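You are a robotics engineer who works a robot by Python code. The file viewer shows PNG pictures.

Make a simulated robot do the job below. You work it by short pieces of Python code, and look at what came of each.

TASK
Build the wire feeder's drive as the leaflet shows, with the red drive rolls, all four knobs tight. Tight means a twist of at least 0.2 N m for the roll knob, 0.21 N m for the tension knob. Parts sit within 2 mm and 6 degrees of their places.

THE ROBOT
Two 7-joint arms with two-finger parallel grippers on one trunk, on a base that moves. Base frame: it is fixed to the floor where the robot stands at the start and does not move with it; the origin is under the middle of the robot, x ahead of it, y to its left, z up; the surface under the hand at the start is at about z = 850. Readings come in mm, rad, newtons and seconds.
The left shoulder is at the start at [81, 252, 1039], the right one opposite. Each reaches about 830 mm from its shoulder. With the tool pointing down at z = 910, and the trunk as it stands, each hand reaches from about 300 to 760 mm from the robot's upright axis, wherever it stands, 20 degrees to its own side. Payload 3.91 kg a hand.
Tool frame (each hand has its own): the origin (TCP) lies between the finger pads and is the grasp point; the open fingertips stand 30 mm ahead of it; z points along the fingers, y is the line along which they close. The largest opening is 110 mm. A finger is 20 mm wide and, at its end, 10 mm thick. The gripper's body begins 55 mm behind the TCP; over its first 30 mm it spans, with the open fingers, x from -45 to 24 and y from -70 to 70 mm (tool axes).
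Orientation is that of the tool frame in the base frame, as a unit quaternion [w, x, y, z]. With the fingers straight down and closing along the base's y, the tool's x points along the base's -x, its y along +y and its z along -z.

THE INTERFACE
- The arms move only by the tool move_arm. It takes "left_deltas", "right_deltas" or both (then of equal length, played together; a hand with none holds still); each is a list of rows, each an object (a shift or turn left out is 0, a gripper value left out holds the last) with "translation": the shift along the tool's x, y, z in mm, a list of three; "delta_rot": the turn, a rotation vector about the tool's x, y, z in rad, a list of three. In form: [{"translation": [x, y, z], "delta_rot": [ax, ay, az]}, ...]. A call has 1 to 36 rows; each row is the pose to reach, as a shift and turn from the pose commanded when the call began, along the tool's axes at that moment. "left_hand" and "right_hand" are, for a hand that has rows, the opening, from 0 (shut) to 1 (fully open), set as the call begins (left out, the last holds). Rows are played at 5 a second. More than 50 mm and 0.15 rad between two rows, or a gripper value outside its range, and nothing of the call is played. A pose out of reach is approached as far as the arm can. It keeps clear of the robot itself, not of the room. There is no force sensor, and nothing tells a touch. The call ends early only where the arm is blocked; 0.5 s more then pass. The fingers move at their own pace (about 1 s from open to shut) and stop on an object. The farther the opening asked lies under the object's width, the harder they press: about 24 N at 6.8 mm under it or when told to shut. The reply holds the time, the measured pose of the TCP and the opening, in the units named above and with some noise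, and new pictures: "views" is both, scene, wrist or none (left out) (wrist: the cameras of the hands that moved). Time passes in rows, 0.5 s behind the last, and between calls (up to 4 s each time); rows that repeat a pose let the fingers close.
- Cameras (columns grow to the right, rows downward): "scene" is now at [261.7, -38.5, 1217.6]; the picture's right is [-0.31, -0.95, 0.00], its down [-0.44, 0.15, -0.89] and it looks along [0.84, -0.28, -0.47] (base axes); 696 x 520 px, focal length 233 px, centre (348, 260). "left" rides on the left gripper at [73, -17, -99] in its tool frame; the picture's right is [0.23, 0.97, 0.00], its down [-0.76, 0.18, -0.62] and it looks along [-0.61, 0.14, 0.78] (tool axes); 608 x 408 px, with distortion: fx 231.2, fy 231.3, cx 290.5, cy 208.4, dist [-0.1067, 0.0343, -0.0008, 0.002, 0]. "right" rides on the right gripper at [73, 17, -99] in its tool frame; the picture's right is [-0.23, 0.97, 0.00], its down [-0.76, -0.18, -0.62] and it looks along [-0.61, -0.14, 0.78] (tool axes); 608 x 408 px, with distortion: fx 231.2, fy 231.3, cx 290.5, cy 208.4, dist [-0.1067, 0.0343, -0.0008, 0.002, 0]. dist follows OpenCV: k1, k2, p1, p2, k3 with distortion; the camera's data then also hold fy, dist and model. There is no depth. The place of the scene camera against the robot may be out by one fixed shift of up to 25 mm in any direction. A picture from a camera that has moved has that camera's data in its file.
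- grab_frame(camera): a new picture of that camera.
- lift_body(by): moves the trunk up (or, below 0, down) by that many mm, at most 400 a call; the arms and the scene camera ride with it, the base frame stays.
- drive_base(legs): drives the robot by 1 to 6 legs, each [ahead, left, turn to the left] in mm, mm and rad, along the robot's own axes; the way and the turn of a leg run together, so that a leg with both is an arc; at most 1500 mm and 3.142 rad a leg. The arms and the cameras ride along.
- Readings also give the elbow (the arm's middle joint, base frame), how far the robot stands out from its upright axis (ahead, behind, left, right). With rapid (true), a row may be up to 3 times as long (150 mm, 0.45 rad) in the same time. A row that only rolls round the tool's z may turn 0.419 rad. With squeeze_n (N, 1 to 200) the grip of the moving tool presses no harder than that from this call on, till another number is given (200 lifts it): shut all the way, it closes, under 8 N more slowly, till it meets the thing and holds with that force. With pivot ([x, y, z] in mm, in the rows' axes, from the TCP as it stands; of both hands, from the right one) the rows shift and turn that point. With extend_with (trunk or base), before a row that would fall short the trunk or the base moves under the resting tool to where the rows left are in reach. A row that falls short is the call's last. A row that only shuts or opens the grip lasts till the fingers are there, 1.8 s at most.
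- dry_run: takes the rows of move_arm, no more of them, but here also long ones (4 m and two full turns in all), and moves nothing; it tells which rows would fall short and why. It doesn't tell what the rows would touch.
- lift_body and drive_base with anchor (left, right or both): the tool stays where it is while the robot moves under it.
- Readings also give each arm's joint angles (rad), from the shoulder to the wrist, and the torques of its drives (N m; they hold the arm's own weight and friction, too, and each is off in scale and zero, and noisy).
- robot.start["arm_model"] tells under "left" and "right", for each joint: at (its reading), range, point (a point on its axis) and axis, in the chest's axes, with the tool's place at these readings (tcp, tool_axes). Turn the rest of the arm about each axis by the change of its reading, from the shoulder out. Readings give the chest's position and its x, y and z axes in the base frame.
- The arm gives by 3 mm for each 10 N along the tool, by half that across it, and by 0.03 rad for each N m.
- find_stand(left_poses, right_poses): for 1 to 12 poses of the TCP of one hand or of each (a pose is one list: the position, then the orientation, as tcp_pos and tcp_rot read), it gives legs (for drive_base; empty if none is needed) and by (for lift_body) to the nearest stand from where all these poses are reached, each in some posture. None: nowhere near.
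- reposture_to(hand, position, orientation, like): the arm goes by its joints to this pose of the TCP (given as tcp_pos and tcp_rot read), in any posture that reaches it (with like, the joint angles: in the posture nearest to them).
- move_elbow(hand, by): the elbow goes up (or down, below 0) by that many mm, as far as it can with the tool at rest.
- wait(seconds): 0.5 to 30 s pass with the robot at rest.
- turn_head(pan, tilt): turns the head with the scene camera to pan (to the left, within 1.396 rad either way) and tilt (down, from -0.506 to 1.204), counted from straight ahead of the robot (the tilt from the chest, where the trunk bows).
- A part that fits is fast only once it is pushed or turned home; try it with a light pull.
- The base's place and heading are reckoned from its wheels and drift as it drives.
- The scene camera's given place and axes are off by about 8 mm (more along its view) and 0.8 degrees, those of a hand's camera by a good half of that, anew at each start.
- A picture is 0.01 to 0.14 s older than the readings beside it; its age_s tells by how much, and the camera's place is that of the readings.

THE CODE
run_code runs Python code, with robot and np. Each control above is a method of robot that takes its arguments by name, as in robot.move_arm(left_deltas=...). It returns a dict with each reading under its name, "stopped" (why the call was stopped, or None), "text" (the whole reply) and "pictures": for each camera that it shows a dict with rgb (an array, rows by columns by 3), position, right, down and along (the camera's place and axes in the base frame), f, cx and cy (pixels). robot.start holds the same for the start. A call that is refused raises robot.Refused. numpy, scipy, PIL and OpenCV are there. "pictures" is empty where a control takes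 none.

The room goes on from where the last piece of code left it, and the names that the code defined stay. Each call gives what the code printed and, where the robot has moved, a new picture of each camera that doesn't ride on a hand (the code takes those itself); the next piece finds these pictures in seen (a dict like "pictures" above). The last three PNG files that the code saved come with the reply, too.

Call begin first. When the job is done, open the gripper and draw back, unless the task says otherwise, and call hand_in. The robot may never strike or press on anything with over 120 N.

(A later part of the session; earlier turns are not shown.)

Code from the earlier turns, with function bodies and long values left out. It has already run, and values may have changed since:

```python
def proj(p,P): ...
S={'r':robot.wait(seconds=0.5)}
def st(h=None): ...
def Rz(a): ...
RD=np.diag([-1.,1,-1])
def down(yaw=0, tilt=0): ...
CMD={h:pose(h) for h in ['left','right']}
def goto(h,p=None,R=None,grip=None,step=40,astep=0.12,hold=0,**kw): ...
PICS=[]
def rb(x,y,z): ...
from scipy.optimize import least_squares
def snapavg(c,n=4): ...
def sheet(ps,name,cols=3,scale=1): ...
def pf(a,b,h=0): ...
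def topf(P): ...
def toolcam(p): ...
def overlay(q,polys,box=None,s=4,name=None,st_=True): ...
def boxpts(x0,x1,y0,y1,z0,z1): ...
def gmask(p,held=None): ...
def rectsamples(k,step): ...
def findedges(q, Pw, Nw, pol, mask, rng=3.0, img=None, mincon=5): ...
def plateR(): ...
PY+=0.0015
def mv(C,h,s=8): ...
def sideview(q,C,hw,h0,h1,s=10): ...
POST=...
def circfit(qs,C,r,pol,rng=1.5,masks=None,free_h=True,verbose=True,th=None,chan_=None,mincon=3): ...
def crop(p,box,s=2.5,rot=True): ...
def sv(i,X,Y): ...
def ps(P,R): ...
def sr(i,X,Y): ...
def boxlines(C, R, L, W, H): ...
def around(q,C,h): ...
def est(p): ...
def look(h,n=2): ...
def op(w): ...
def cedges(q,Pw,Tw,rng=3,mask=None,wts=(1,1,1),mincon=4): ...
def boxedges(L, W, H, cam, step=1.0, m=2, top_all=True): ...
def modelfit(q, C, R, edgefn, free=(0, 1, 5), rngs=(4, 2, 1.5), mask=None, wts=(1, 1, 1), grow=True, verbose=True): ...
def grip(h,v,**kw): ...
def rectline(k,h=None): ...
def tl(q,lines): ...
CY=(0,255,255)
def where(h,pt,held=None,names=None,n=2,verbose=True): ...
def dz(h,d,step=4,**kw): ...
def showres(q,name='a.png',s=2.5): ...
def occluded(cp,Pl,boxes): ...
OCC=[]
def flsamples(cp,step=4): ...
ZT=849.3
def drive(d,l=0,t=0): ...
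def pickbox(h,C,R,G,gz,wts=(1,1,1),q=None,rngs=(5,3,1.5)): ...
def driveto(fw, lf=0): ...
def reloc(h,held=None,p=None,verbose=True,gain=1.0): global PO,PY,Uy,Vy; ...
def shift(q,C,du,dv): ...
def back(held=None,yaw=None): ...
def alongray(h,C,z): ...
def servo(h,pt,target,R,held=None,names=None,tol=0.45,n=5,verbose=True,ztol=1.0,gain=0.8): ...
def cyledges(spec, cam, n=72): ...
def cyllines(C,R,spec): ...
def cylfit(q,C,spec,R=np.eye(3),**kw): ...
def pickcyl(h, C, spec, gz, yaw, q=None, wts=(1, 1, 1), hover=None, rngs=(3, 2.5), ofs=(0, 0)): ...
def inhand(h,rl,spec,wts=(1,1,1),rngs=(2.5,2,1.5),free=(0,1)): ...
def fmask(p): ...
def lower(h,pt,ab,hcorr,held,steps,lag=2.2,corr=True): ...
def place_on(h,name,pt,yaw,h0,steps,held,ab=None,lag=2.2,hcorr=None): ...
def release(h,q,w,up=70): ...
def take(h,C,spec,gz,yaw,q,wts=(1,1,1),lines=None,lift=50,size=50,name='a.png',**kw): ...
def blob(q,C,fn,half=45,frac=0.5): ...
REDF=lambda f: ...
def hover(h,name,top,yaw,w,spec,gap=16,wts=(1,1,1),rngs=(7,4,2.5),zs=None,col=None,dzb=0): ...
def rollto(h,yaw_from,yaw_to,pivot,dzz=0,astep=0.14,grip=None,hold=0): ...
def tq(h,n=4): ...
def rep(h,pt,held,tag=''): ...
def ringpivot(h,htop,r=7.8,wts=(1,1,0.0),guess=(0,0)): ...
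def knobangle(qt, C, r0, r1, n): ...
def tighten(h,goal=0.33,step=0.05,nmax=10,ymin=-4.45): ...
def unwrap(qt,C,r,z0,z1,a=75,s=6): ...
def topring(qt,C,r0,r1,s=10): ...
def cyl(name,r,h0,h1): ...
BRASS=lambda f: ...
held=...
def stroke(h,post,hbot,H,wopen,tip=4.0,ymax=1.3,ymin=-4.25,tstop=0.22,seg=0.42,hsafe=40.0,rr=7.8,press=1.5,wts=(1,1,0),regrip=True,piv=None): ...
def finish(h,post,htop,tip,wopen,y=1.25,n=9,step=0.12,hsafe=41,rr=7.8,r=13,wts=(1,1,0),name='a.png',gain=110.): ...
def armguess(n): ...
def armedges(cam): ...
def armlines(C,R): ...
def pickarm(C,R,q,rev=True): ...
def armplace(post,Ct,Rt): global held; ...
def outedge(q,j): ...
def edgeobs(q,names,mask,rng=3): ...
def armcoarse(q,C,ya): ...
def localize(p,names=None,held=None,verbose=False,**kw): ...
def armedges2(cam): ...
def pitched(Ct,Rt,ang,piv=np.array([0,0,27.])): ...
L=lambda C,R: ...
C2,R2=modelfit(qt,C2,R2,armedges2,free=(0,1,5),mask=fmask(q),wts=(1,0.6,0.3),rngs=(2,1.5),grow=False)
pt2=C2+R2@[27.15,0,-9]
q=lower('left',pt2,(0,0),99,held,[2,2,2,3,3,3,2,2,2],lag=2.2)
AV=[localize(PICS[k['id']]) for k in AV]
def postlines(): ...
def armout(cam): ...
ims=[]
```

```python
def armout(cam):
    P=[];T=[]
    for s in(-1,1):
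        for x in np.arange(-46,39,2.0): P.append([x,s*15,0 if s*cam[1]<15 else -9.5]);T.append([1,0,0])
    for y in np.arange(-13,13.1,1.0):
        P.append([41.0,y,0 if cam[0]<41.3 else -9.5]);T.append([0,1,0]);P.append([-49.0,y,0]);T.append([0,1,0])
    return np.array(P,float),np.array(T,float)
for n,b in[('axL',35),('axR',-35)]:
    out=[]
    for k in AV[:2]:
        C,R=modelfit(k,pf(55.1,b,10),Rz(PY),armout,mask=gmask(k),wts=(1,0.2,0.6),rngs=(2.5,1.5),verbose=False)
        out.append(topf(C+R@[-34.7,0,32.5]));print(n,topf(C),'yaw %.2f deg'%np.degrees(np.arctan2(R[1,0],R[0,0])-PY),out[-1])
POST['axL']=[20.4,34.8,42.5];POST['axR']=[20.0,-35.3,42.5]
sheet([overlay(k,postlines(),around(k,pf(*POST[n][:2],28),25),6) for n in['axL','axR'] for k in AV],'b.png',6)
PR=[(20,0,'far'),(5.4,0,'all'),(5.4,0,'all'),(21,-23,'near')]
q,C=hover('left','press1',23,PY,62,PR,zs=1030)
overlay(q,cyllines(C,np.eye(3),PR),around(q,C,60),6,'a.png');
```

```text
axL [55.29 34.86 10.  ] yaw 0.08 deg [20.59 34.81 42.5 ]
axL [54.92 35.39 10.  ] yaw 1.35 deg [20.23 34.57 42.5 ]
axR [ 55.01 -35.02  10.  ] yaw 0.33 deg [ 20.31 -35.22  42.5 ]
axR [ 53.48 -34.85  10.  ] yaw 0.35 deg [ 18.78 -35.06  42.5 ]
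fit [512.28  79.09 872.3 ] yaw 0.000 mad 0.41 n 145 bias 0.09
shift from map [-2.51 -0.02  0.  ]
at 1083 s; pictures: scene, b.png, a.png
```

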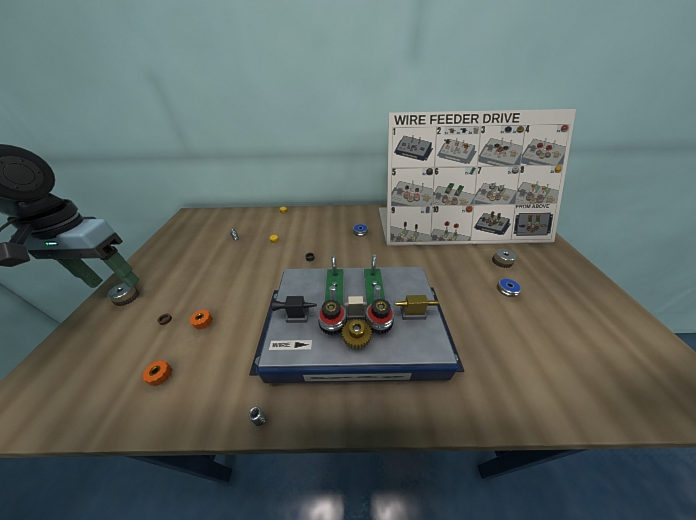

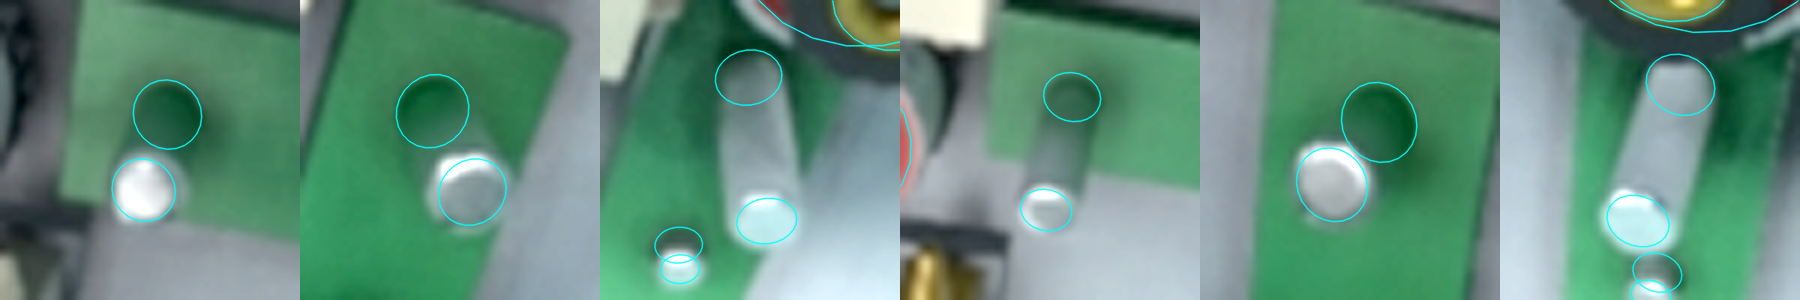

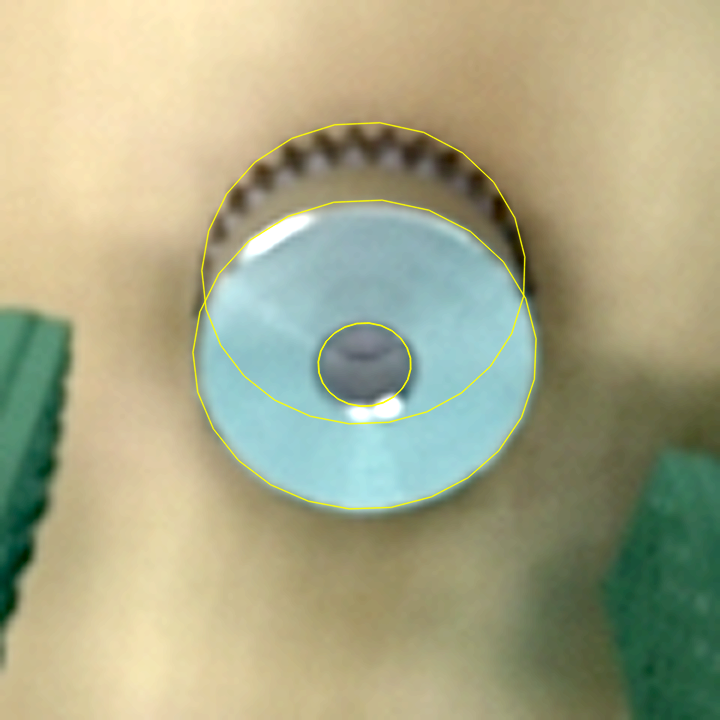

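```python
POST['axR']=[20.2,-35.25,42.5]
PR=[(19.8,0,'all'),(20.7,-23,'near')]
C=shift(q,C,0,0.7)
Ct=take('left',C,PR,ZT+41,PY,q,wts=(0.3,0.3,1),lines=PR+[(5.4,0,0)],size=55)
if Ct is not None:
    held=boxpts(-23,23,-23,23,16,43);pt=Ct+[0,0,23]
    q=place_on('left','axL',pt,PY,46,[2,2,2,3,3,3,5,5,3,3,3,2,2,2],held,hcorr=42.5)
    overlay(q,tl(q,cyllines(Ct,RD,PR)),(200,90,390,260),4,'b.png');
```

```text
fit [513.86  79.23 872.3 ] yaw 0.000 mad 0.19 n 102 bias 0.15
in tool [-1.07 -0.21 16.72] tip z over table 9.7
fit [513.07  78.99 872.3 ] yaw 0.000 mad 0.18 n 102 bias 0.14
in tool [-0.02 -0.27 17.8 ] tip z over table 10.8
left at [512.9  79.3 890. ] err [0.67 0.34 0.  ] aerr 0.004 w 38.8 t 1087.3
fit [-0.   -0.04 17.8 ] yaw 3.142 mad 0.13 n 72 bias 0.16
 servo e [-0.38  1.17 -2.62] rot [0.08 0.07 0.13] n 144 / 172 vis-read [ 1.09 -0.31 -0.69]
 servo e [-0.53  0.19  0.03] rot [0.03 0.11 0.13] n 145 / 172 vis-read [ 0.19 -0.25  0.22]
 servo e [-0.63 -0.76 -0.38] rot [-0.03  0.15  0.11] n 145 / 168 vis-read [ 0.72 -0.47  0.76]
 servo e [-0.77  0.3   0.35] rot [-0.04  0.12  0.09] n 143 / 172 vis-read [-0.05 -0.82 -0.7 ]
 servo e [0.18 0.14 0.1 ] rot [0.05 0.13 0.12] n 146 / 172 vis-read [ 0.53 -0.28  0.04]
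 at [20.47 34.66 44.49] lag 0.2 tq 17.93 8.02 0.09 -0.11 0.08
 at [20.19 35.6  42.55] lag 0.3 tq 17.89 7.57 -0.03 -0.12 0.05
 at [20.19 34.65 40.77] lag 0.5 tq 18.48 7.78 -0.02 0.02 0.09
 at [20.34 34.62 38.07] lag 0.8 tq 18.01 7.88 0.0 -0.13 0.09
 at [19.97 34.6  34.56] lag 0.3 tq 18.14 7.53 -0.02 -0.08 0.09
 at [20.07 34.44 31.38] lag 0.1 tq 18.23 7.99 0.03 -0.07 0.09
 at [20.21 34.41 26.84] lag 0.6 tq 17.94 7.78 0.02 -0.05 0.05
 at [19.85 34.51 20.92] lag -0.3 tq 18.48 8.26 0.03 -0.14 0.07
 at [20.03 34.45 17.81] lag -0.4 tq 18.06 7.75 -0.02 -0.07 0.09
 at [20.12 34.58 14.94] lag -0.3 tq 18.68 7.87 -0.05 -0.02 -0.03
 at [20.24 34.55 11.91] lag -0.3 tq 18.22 7.72 -0.01 -0.05 0.04
 at [20.53 34.48 10.65] lag 0.4 tq 17.19 7.38 0.03 -0.16 0.1
 at [19.94 34.44 10.66] lag 2.4 tq 16.16 6.69 0.27 -0.1 0.07
at 1112 s; pictures: scene, a.png, b.png
```

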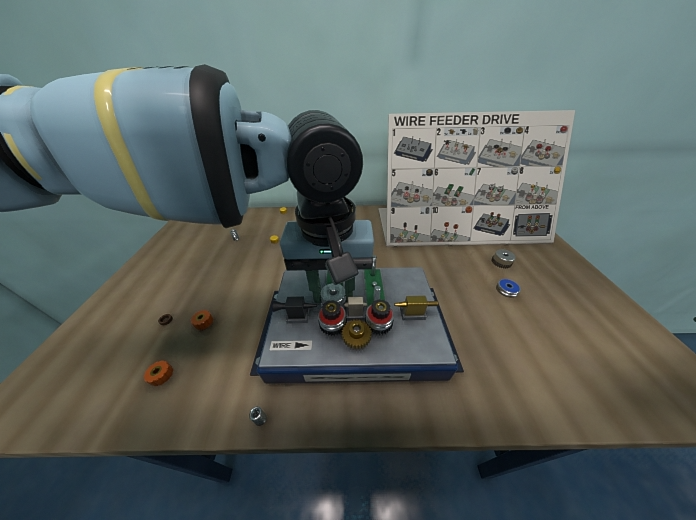

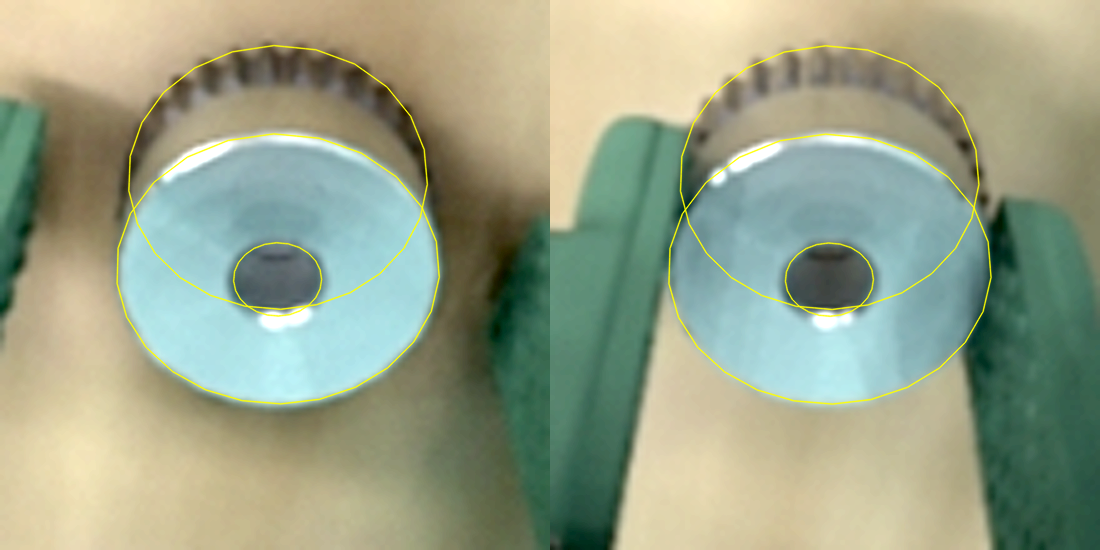

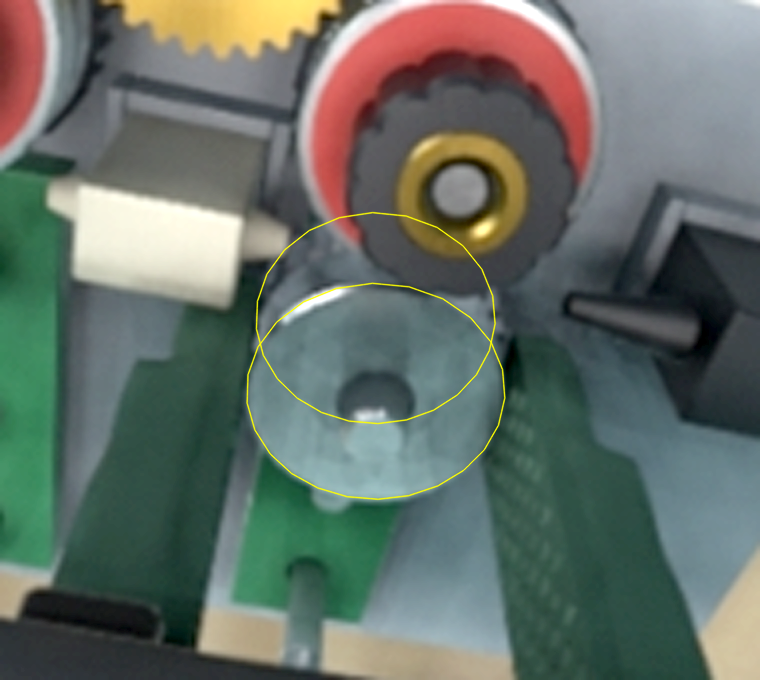

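```python
release('left',q,47,up=90)
OCC.append(([0,14,10],[42,56,34]))
LPARK=(rb(450,260,1060),down(PY));goto('left',*LPARK)
q,C=hover('right','press2',23,PY,62,PR,zs=1040,wts=(0.3,0.3,1),rngs=(8,4,2.5));Ct=None
if q['shift']<6: Ct=take('right',C,PR,ZT+41,PY,q,wts=(0.3,0.3,1),lines=PR+[(5.4,0,0)],size=55)
else: overlay(q,cyllines(C,np.eye(3),PR),around(q,C,100),4,'a.png')
```

```text
left at [ 379.4 -112.1 1059.8] err [ 0.37  0.67 -0.2 ] aerr 0.007 w 46.8 t 1116.8
fit [ 483.14 -735.21  872.3 ] yaw 0.000 mad 0.14 n 103 bias 0.32
shift from map [0.19 1.39 0.  ]
fit [ 482.78 -735.85  872.3 ] yaw 0.000 mad 0.13 n 101 bias 0.30
in tool [-0.45 -0.23 17.56] tip z over table 10.6
right at [ 482.  -735.4  889.8] err [-0.18  0.65 -0.4 ] aerr 0.003 w 38.6 t 1123.5
fit [-0.25  0.13 17.56] yaw 3.142 mad 0.14 n 68 bias 0.21
at 1125 s; pictures: scene, a.png
```

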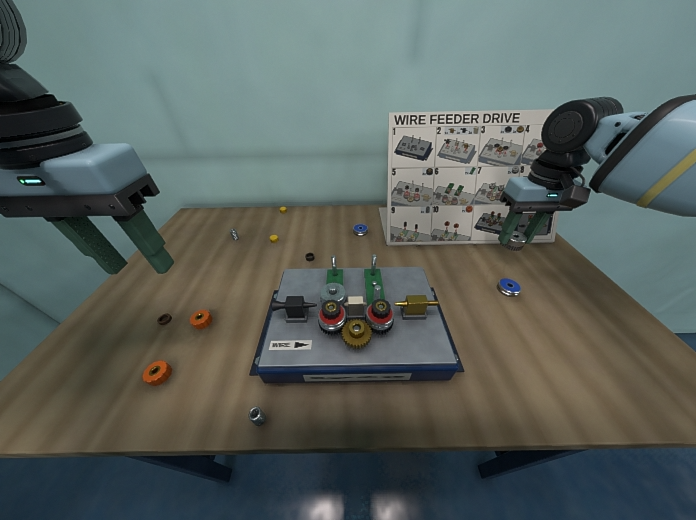

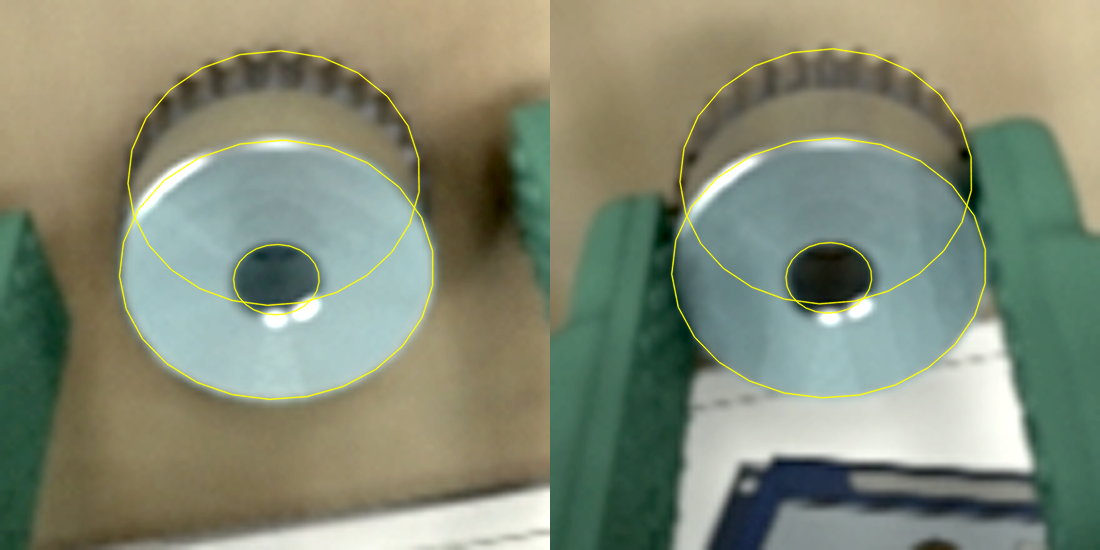

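```python
held=boxpts(-23,23,-23,23,16,43);pt=Ct+[0,0,23]
goto('right',CMD['right'][0]+Rz(PY)@[-60,0,60],verbose=False)
q=place_on('right','axR',pt,PY,46,[2,2,2,3,3,3,5,5,3,3,3,2,2,2],held,hcorr=42.5)
overlay(q,tl(q,cyllines(Ct,RD,PR)),(200,90,390,260),4,'b.png');
```

```text
servo e [ 0.74 -0.3  -2.92] rot [-0.09 -0.06 -0.13] n 130 / 147 vis-read [ 0.67 -0.6  -0.87]
 servo e [-0.64 -0.2  -0.79] rot [-0.15 -0.15 -0.14] n 126 / 141 vis-read [-0.07 -0.61 -0.48]
 servo e [-0.68 -0.16 -0.82] rot [-0.14 -0.14 -0.13] n 125 / 142 vis-read [-0.08 -0.65 -0.45]
 servo e [ 0.25 -0.37  0.  ] rot [-0.05 -0.05 -0.14] n 124 / 142 vis-read [ 0.3  -0.55 -0.27]
 at [ 20.09 -36.09  44.2 ] lag 0.2 tq 16.01 12.37 0.16 -0.03 -0.16
 at [ 20.41 -35.11  41.76] lag -0.2 tq 15.76 12.77 0.18 -0.01 -0.11
 at [ 20.61 -34.95  39.97] lag -0.0 tq 15.93 12.42 0.14 -0.02 -0.16
 at [ 20.71 -35.06  36.51] lag -0.5 tq 16.19 12.72 0.14 -0.03 -0.13
 at [ 20.15 -35.16  33.76] lag -0.2 tq 15.95 12.78 0.13 -0.02 -0.16
 at [ 20.29 -35.17  30.46] lag -0.6 tq 15.99 12.87 0.18 -0.04 -0.11
 at [ 20.44 -34.92  25.12] lag -0.9 tq 16.06 13.0 0.16 -0.03 -0.13
 at [ 20.05 -34.92  20.26] lag -0.8 tq 15.86 13.12 0.18 -0.03 -0.18
 at [ 20.16 -34.98  18.57] lag 0.6 tq 16.07 12.8 0.15 -0.02 -0.15
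 at [ 20.28 -35.07  14.7 ] lag -0.3 tq 16.22 12.79 0.19 -0.05 -0.13
 at [ 20.36 -35.11  11.89] lag -0.1 tq 16.22 12.99 0.17 -0.06 -0.13
 at [ 20.44 -35.14  10.06] lag 0.1 tq 15.49 11.83 0.17 -0.07 -0.17
 at [ 20.44 -35.13  10.03] lag 2.0 tq 14.47 10.48 0.23 0.03 -0.15
 at [ 20.41 -35.14  10.09] lag 4.1 tq 13.22 8.23 0.16 -0.35 -0.13
at 1149 s; pictures: scene, b.png
```

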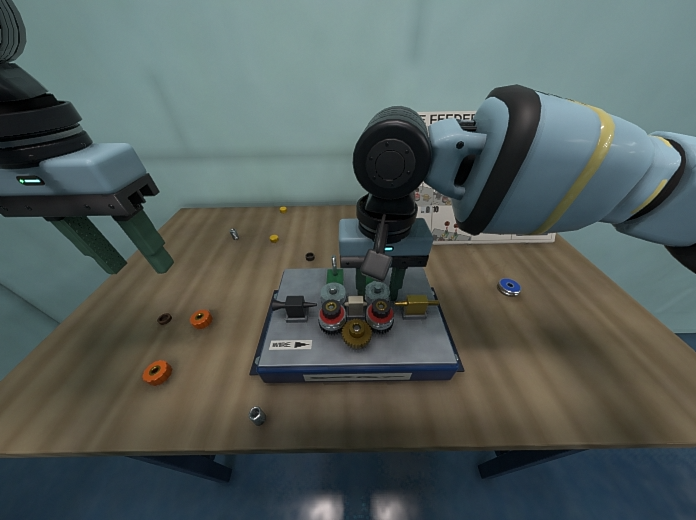

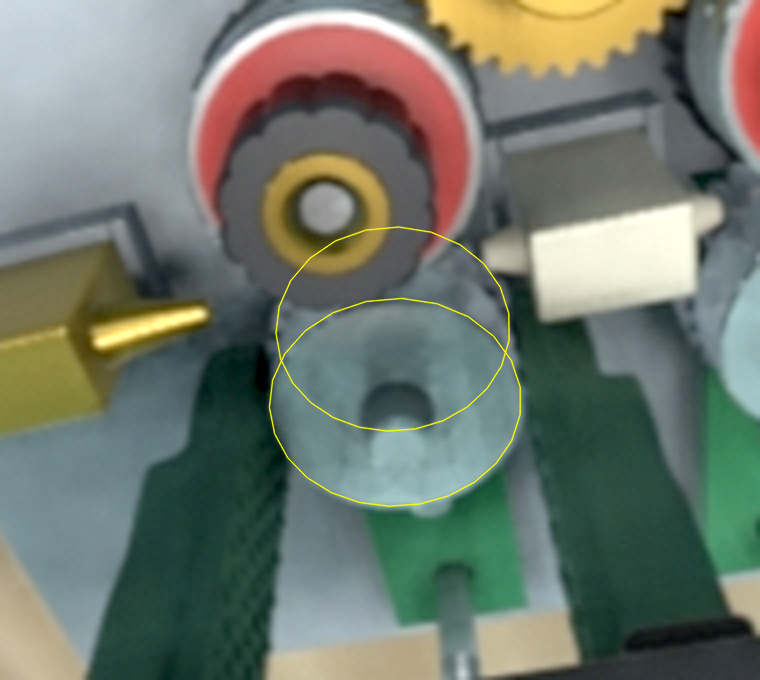

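```python
release('right',q,47,up=70)
OCC.append(([0,-56,10],[42,-14,34]))
AV=[]
for P,R in[(pf(85,-50,105),down(PY)),(pf(85,20,105),down(PY)),(pf(20,0,105),down(PY+1.2))]:
    goto('right',P,R,grip=1,verbose=False);AV.append(localize(snapavg('right',3),verbose=True))
for n in['axL','axR']:
    for k in AV: 
        C=cylfit(k,pf(*POST[n][:2],33.3),[(19.6,0,'all')],mask=gmask(k),rngs=(2,1.5),verbose=False);print(n,topf(C))
sheet([overlay(k,postlines(),around(k,pf(*POST[n][:2],38),25),6) for n in['axL','axR'] for k in AV],'b.png',6)
RPARK=(rb(360,-330,1070),down(PY));goto('right',*RPARK,grip=op(60))
goto('left',rb(470,240,1020),down(PY),grip=op(36));driveto(170)
YEL=lambda f:(f[...,0]+f[...,1]-2*f[...,2])/(f.sum(2)+30)
CAP=[(9,-0.7,'far'),(9,-11,'near')]
q,C=hover('left','cap1',11,PY,36,CAP,wts=(0.3,0.3,1),zs=980,col=YEL,dzb=5.5)
overlay(q,cyllines(C,np.eye(3),CAP),around(q,C,35),10,'a.png');
```

```text
loc 446 n 47 / 78 mad 0.36 vis-read [-0.32  0.57  0.02]
loc 447 n 49 / 68 mad 0.33 vis-read [-0.2  -0.28 -0.54]
loc 448 n 51 / 84 mad 0.31 vis-read [ 0.48 -0.81 -0.04]
axL [19.33 35.82 33.3 ]
axL [19.46 34.7  33.3 ]
axL [20.13 35.49 33.3 ]
axR [ 19.82 -33.96  33.3 ]
axR [ 20.24 -34.8   33.3 ]
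axR [ 20.55 -34.7   33.3 ]
right at [ 194.4 -679.9 1070.5] err [-0.08  0.45  0.5 ] aerr 0.008 w 59.8 t 1159.8
left at [ 396.8 -136.7 1020.1] err [ 1.18 -1.05  0.1 ] aerr 0.004 w 35.9 t 1160.7
base [67.4, -329.3, -0.161] None []
blob shift [-1.15  2.6   0.  ] r 12.2
fit [ 660.74 -204.24  860.3 ] yaw 0.000 mad 0.52 n 70 bias -0.48
shift from map [0.42 3.39 0.  ]
at 1166 s; pictures: scene, b.png, a.png
```

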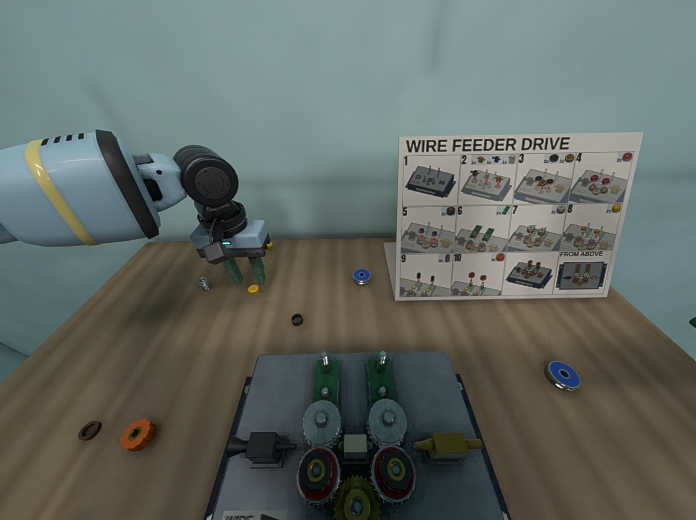

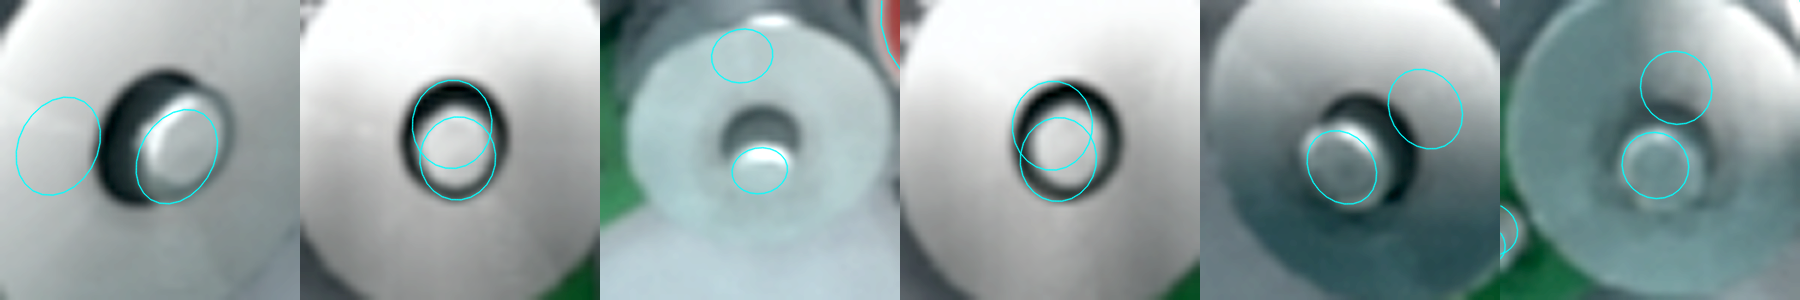

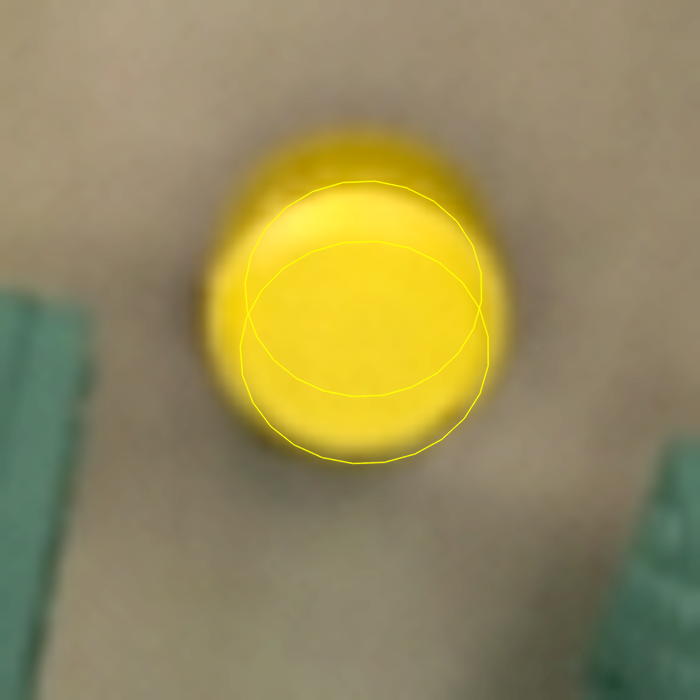

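```python
POST['axL']=[20.15,34.6,42.5];POST['axR']=[20.25,-35.05,42.5]
def capfit(qs,C):
    x=np.array([C[0]-1.5,C[1]-0.3,11.,10.6,11.])
    for rng in(3,2):
        ob=[]
        for k in qs:
            for j,(w,r,z) in enumerate([('far',x[2],ZT+x[4]),('near',x[3],ZT)]):
                c=np.array([x[0],x[1],z]);P,T=cyledges([(r,0,w)],k['position']-c);m,n,y,ok=cedges(k,c+P,T,rng,gmask(k),(0.1,0.1,1));ob.append((k,j,P[ok]/r,m[ok],n[ok]))
        f=lambda x:np.concatenate([((proj(k,np.array([x[0],x[1],ZT+(x[4] if j==0 else 0)])+N*x[2+j])-m)*n).sum(1) for k,j,N,m,n in ob])
        s=least_squares(f,x,loss='cauchy',f_scale=0.3);x=s.x
    print('cap x,y,r top,r bottom,H',x,'mad %.2f'%np.median(np.abs(s.fun)));return x
x=capfit([q],C)
qs=[q];P0,R0=CMD['left']
goto('left',[x[0]-45,x[1],ZT+62],down(PY,0.5),grip=op(60),verbose=False);k=look('left',3);x2=capfit([k],[x[0]+1.5,x[1]+.3]);x3=capfit([q,k],[x[0]+1.5,x[1]+.3])
overlay(k,cyllines(np.array([x2[0],x2[1],ZT]),np.eye(3),[(x2[2],x2[4],0),(x2[3],0,0)]),around(k,[x[0],x[1],ZT+5],25),14,'a.png')
goto('left',[x[0],x[1],ZT+57],down(PY),grip=op(38),verbose=False);
```

```text
cap x,y,r top,r bottom,H [ 659.21 -204.98    9.36   10.67   13.22] mad 0.22
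cap x,y,r top,r bottom,H [ 658.65 -204.68    9.04    9.95   10.58] mad 0.11
cap x,y,r top,r bottom,H [ 659.47 -205.     11.78   10.77    8.42] mad 0.26
at 1170 s; pictures: scene, a.png
```

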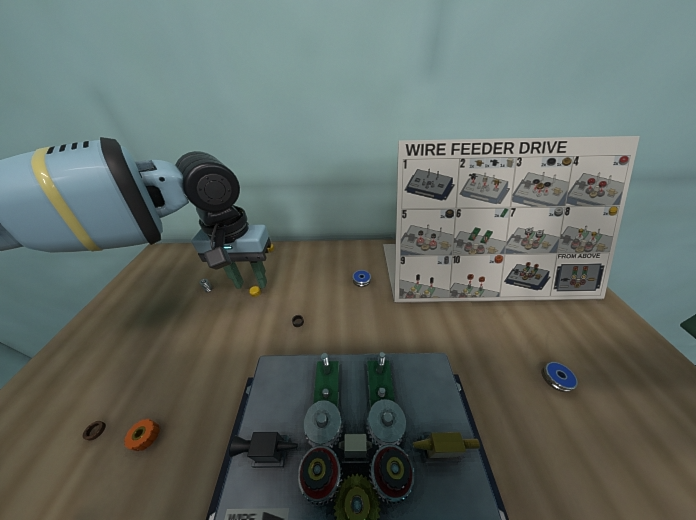

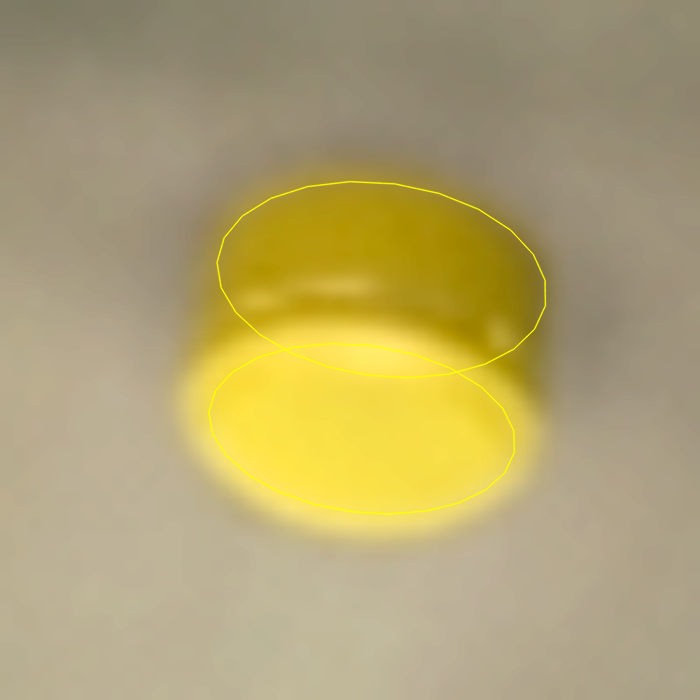

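```python
_ced=cedges
CH={'f':None}
def cedges(q,Pw,Tw,rng=3,mask=None,wts=(1,1,1),mincon=4):
    if CH['f'] is not None:
        g=np.clip(CH['f'](np.asarray(q['rgb']).astype(np.float32)),0,255);g=(g/22.+2.9)**2-8
        q=dict(q);q['rgb']=np.dstack([g]*3);wts=(1,0,0)
    return _ced(q,Pw,Tw,rng,mask,wts,mincon)
YCH=lambda f:np.minimum(((f[...,0]+f[...,1])/2-f[...,2])*1.5,190)
CH['f']=YCH
q=look('left',3);x4=capfit([q,k],[x[0]+1.5,x[1]+.3]);capfit([k],[x[0]+1.5,x[1]+.3])
CAP=[(10.8,-1.0,'far'),(10.8,-12,'near')]
C=np.array([x[0],x[1],ZT+12])
Ct=take('left',C,CAP,ZT+32.5,PY,q,size=30)
CH['f']=None
```

```text
cap x,y,r top,r bottom,H [ 655.83 -204.79    9.71    9.35   12.81] mad 0.24
cap x,y,r top,r bottom,H [ 657.82 -204.99    9.26    9.7    12.05] mad 0.07
fit [ 657.19 -205.72  861.3 ] yaw 0.000 mad 0.15 n 73 bias -0.92
in tool [ 0.63  0.22 20.18] tip z over table 2.2
left at [ 657.4 -205.3  881.9] err [-1.42  0.61  0.09] aerr 0.003 w 20.3 t 1172.9
fit [ 0.55  0.16 20.18] yaw 3.142 mad 0.08 n 37 bias -0.74
at 1174 s; pictures: scene, a.png
```

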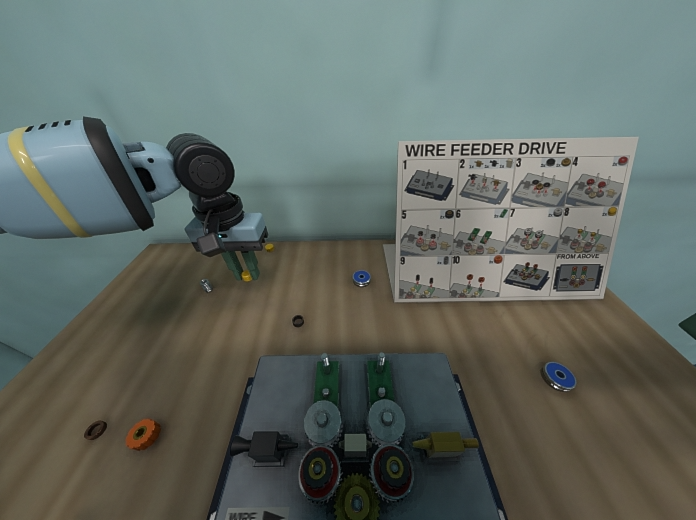

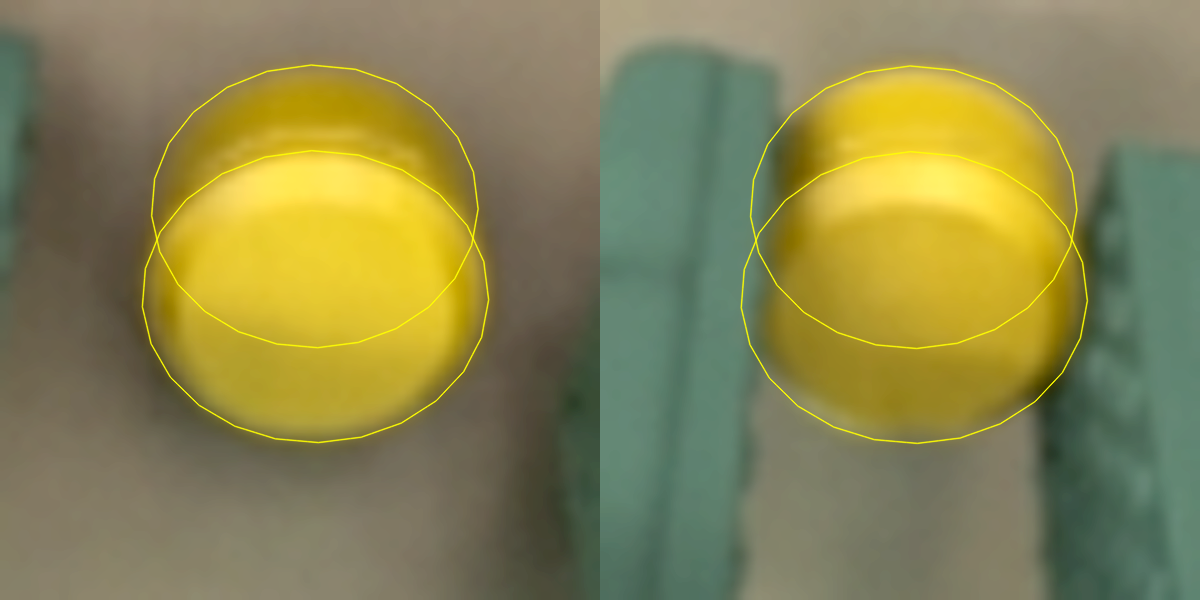

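```python
import inspect
print(Ct, st())
```

```text
left [656.6, -204.1, 930.5] [0.0, 0.075, 0.997, 0.001] w 20.3 q [2.391, 0.663, -1.831, 1.567, 1.784, -1.484, 0.88] elb [473.2, 42.1, 1144.0]
right [361.4, -708.3, 1070.8] [-0.001, 0.072, 0.997, 0.004] w 59.8 q [2.524, 1.241, -1.367, 2.187, 2.051, -1.955, 1.04] elb [164.8, -909.0, 1131.0]
t 1174.4 base [67.8, -329.4, -0.161] stopped None
[ 0.55  0.16 20.18] None
at 1174 s; pictures: none, as the robot has not moved
```

```python
pt=Ct+[0,0,12];held=boxpts(-13,13,-13,13,18,34)
dz('left',70);back(held)
goto('left',pf(-20,0,115),down(PY-1.2),verbose=False);q=reloc('left',held,gain=0.5)
goto('left',pf(-10,35,125),down(PY),verbose=False)
q=where('left',pt,held)
overlay(q,postlines(),(100,0,500,400),3,'a.png')
```

```text
base [-112.8, -301.5, -0.162] None []
reloc shift [ 0.58 -0.94 -0.62] rot [-0.13 -0.07 -0.09] n 227 / 241 mad 0.09
reloc shift [ 1.6  -1.74  0.5 ] rot [ 0.1   0.03 -0.05] n 156 / 158 mad 0.09
 vis [-8.85 33.83 92.71] read [-9.09 34.27 92.92] cmd [-10.55  35.16  92.82] w 20.3 tq [16.76, 1.56, 6.83, -2.98, -0.02, -0.08, 0.06]
at 1190 s; pictures: scene, a.png
```

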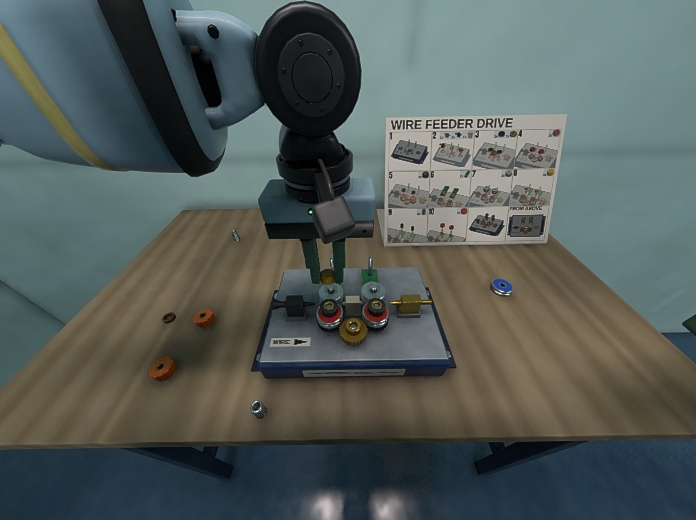

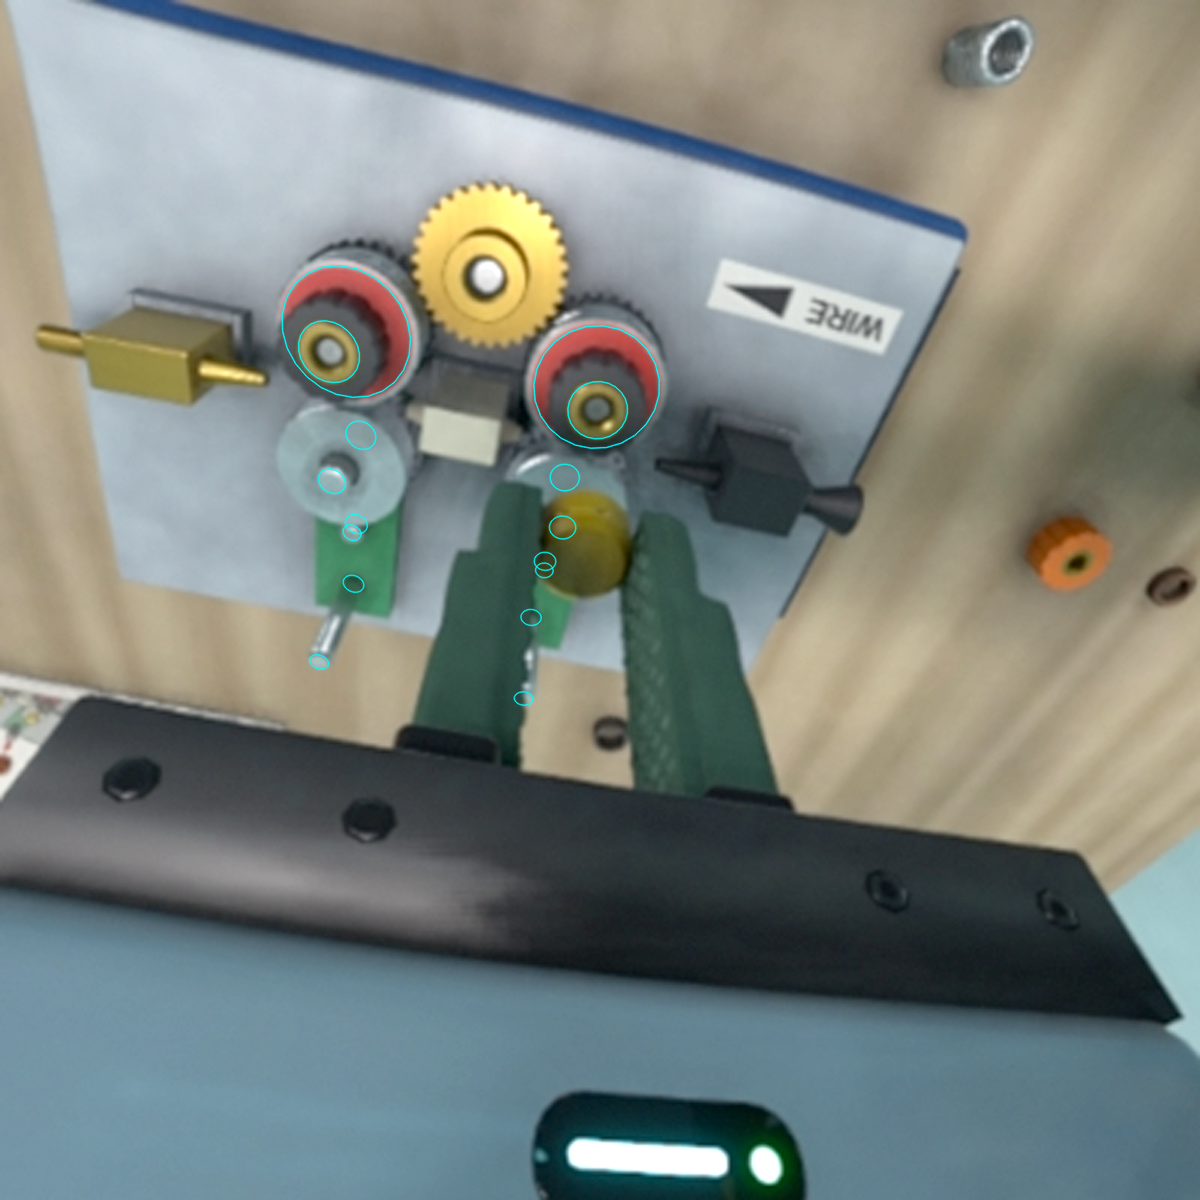

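```python
q=place_on('left','axL',pt,PY,47,[2,2,2,2,2,2,1.5,1.5,1,1,1],held,hcorr=43)
overlay(q,postlines(),(200,100,400,300),5,'a.png')
```

```text
servo e [-1.85  2.1  -2.4 ] rot [ 0.04 -0.05  0.23] n 139 / 168 vis-read [ 0.27 -0.81 -0.3 ]
 servo e [ 0.21 -0.08 -0.41] rot [0.05 0.03 0.21] n 142 / 168 vis-read [ 0.46 -1.59 -0.05]
 at [20.01 35.59 45.35] lag -0.1 tq 17.67 7.55 -0.07 -0.05 0.01
 at [20.01 34.49 43.25] lag -0.2 tq 17.3 7.44 -0.05 -0.06 0.03
 at [19.92 34.47 41.92] lag 0.5 tq 17.8 7.1 -0.06 -0.09 0.11
 at [20.16 34.51 40.62] lag 1.2 tq 16.58 6.96 0.17 -0.14 -0.03
 at [20.23 34.7  37.91] lag 0.5 tq 17.59 7.01 0.01 -0.1 0.02
 at [20.25 34.78 35.83] lag 0.4 tq 17.53 7.48 0.05 -0.06 0.05
 at [20.31 34.65 34.48] lag 0.5 tq 17.91 7.49 0.03 -0.05 0.07
 at [20.74 34.62 33.93] lag 1.5 tq 17.18 6.66 0.23 -0.23 0.04
 at [20.75 34.63 33.91] lag 2.5 tq 15.38 6.02 0.05 -0.05 0.03
at 1203 s; pictures: scene, a.png
```

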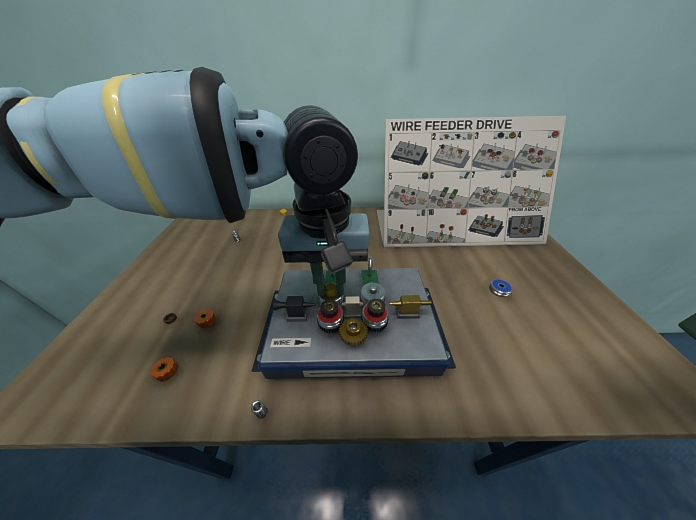

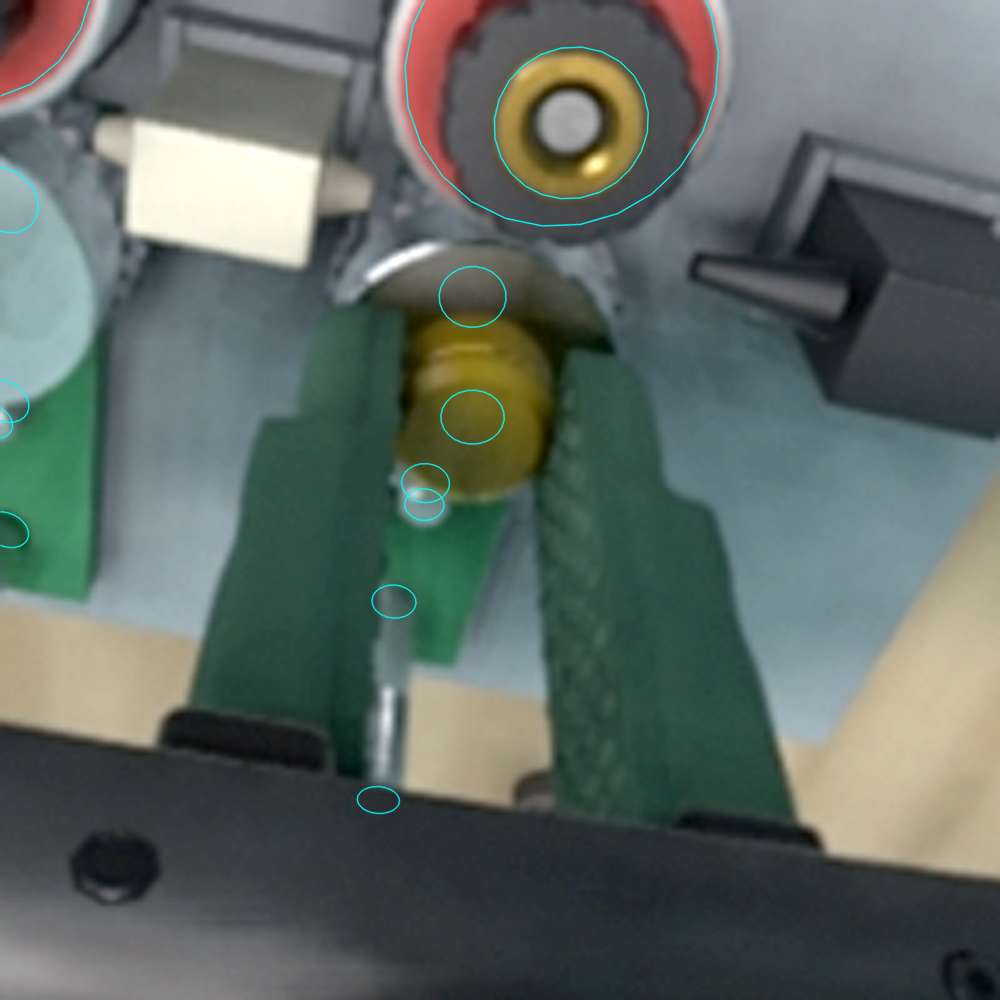

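```python
def push(h,pt,held,steps,off0=None):
    q=where(h,pt,held,verbose=False)
    for d in steps:
        dz(h,-d,step=4);q=where(h,pt,held,verbose=False)
        t=S['r'][h+'_joint torques']
        print(' at',q['a'],'cmd h %.2f'%q['c'][2],'diff %.2f'%(q['a'][2]-q['c'][2]),'w',S['r'].get(h+'_opening'),'tq',t[0],t[2],t[3],t[4],t[5],t[6])
    return q
print([k for k in S['r'].keys()])
q=push('left',pt,held,[1,1,1,1])
overlay(q,postlines(),(200,100,400,300),5,'a.png')
```

```text
['stopped', 'text', 'time', 'left_tcp_pos', 'left_tcp_rot', 'left_gripper_width', 'left_joint angles', 'left_joint torques', 'left_elbow', 'right_tcp_pos', 'right_tcp_rot', 'right_gripper_width', 'right_joint angles', 'right_joint torques', 'right_elbow', 'trunk travel left (down, up)', 'robot x, y, heading', 'stands out', 'chest position', 'chest axes', 'head pan, tilt', 'pictures']
 at [20.75 34.62 33.89] cmd h 30.60 diff 3.29 w None tq 14.59 5.42 -1.63 0.12 -0.01 0.04
 at [20.75 34.61 33.89] cmd h 29.60 diff 4.29 w None tq 14.12 5.31 -1.28 0.12 0.07 0.04
 at [20.75 34.63 33.88] cmd h 28.60 diff 5.28 w None tq 14.0 4.76 -1.25 0.07 0.07 0.06
 at [20.75 34.54 33.92] cmd h 27.60 diff 6.32 w None tq 12.03 3.85 0.2 0.51 0.01 -0.01
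at 1207 s; pictures: scene, a.png
```

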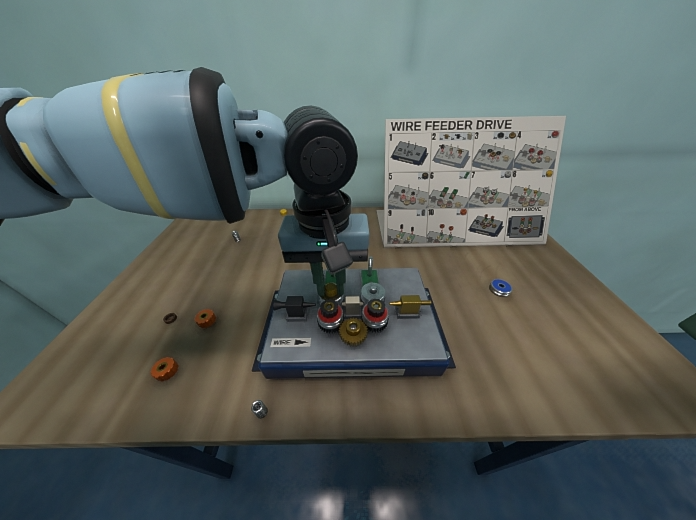

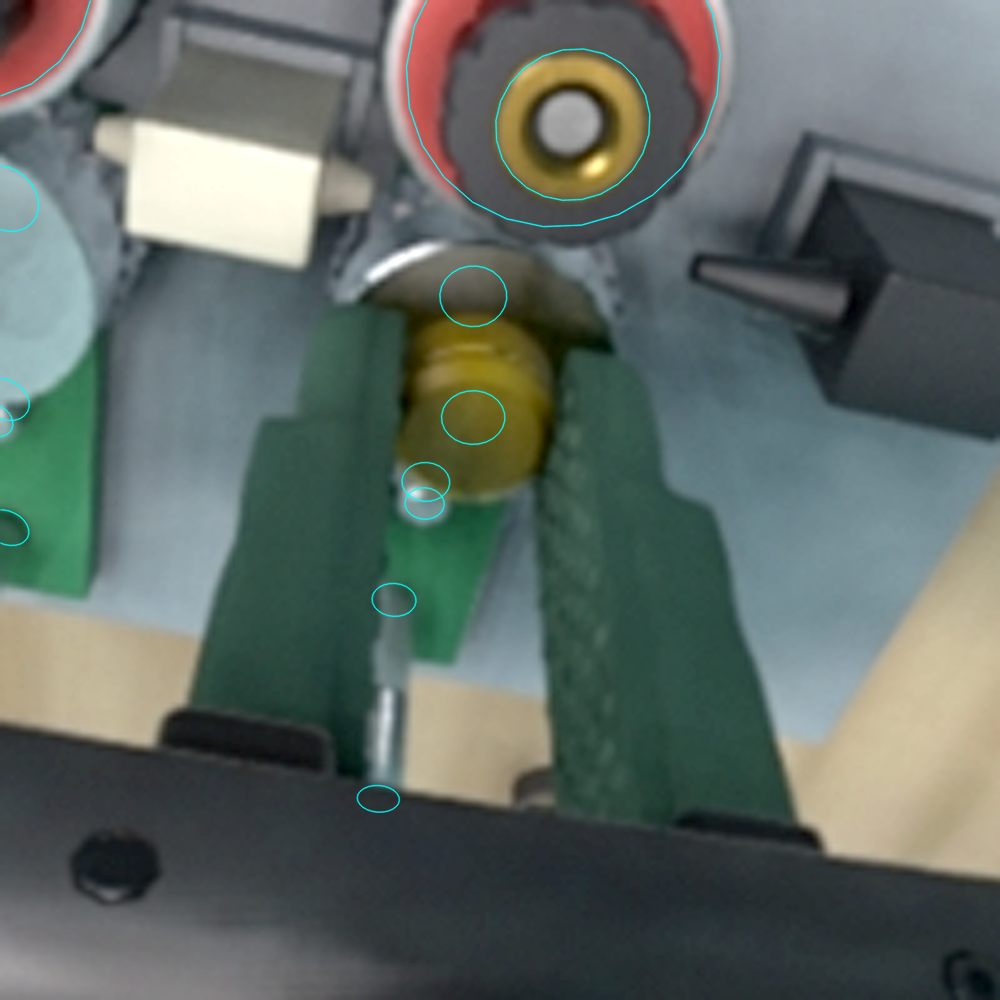

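```python
q=push('left',pt,held,[-6.3,-1,-1])
overlay(q,postlines(),(200,100,400,300),5,'a.png')
```

```text
at [20.76 34.71 33.96] cmd h 33.90 diff 0.06 w None tq 18.69 8.04 -2.58 0.01 -0.1 0.05
 at [20.84 33.96 34.2 ] cmd h 34.90 diff -0.70 w None tq 18.74 8.38 -2.4 0.09 0.2 0.0
 at [20.93 34.02 35.22] cmd h 35.90 diff -0.68 w None tq 18.8 8.52 -2.76 -0.12 0.07 0.05
at 1211 s; pictures: scene, a.png
```

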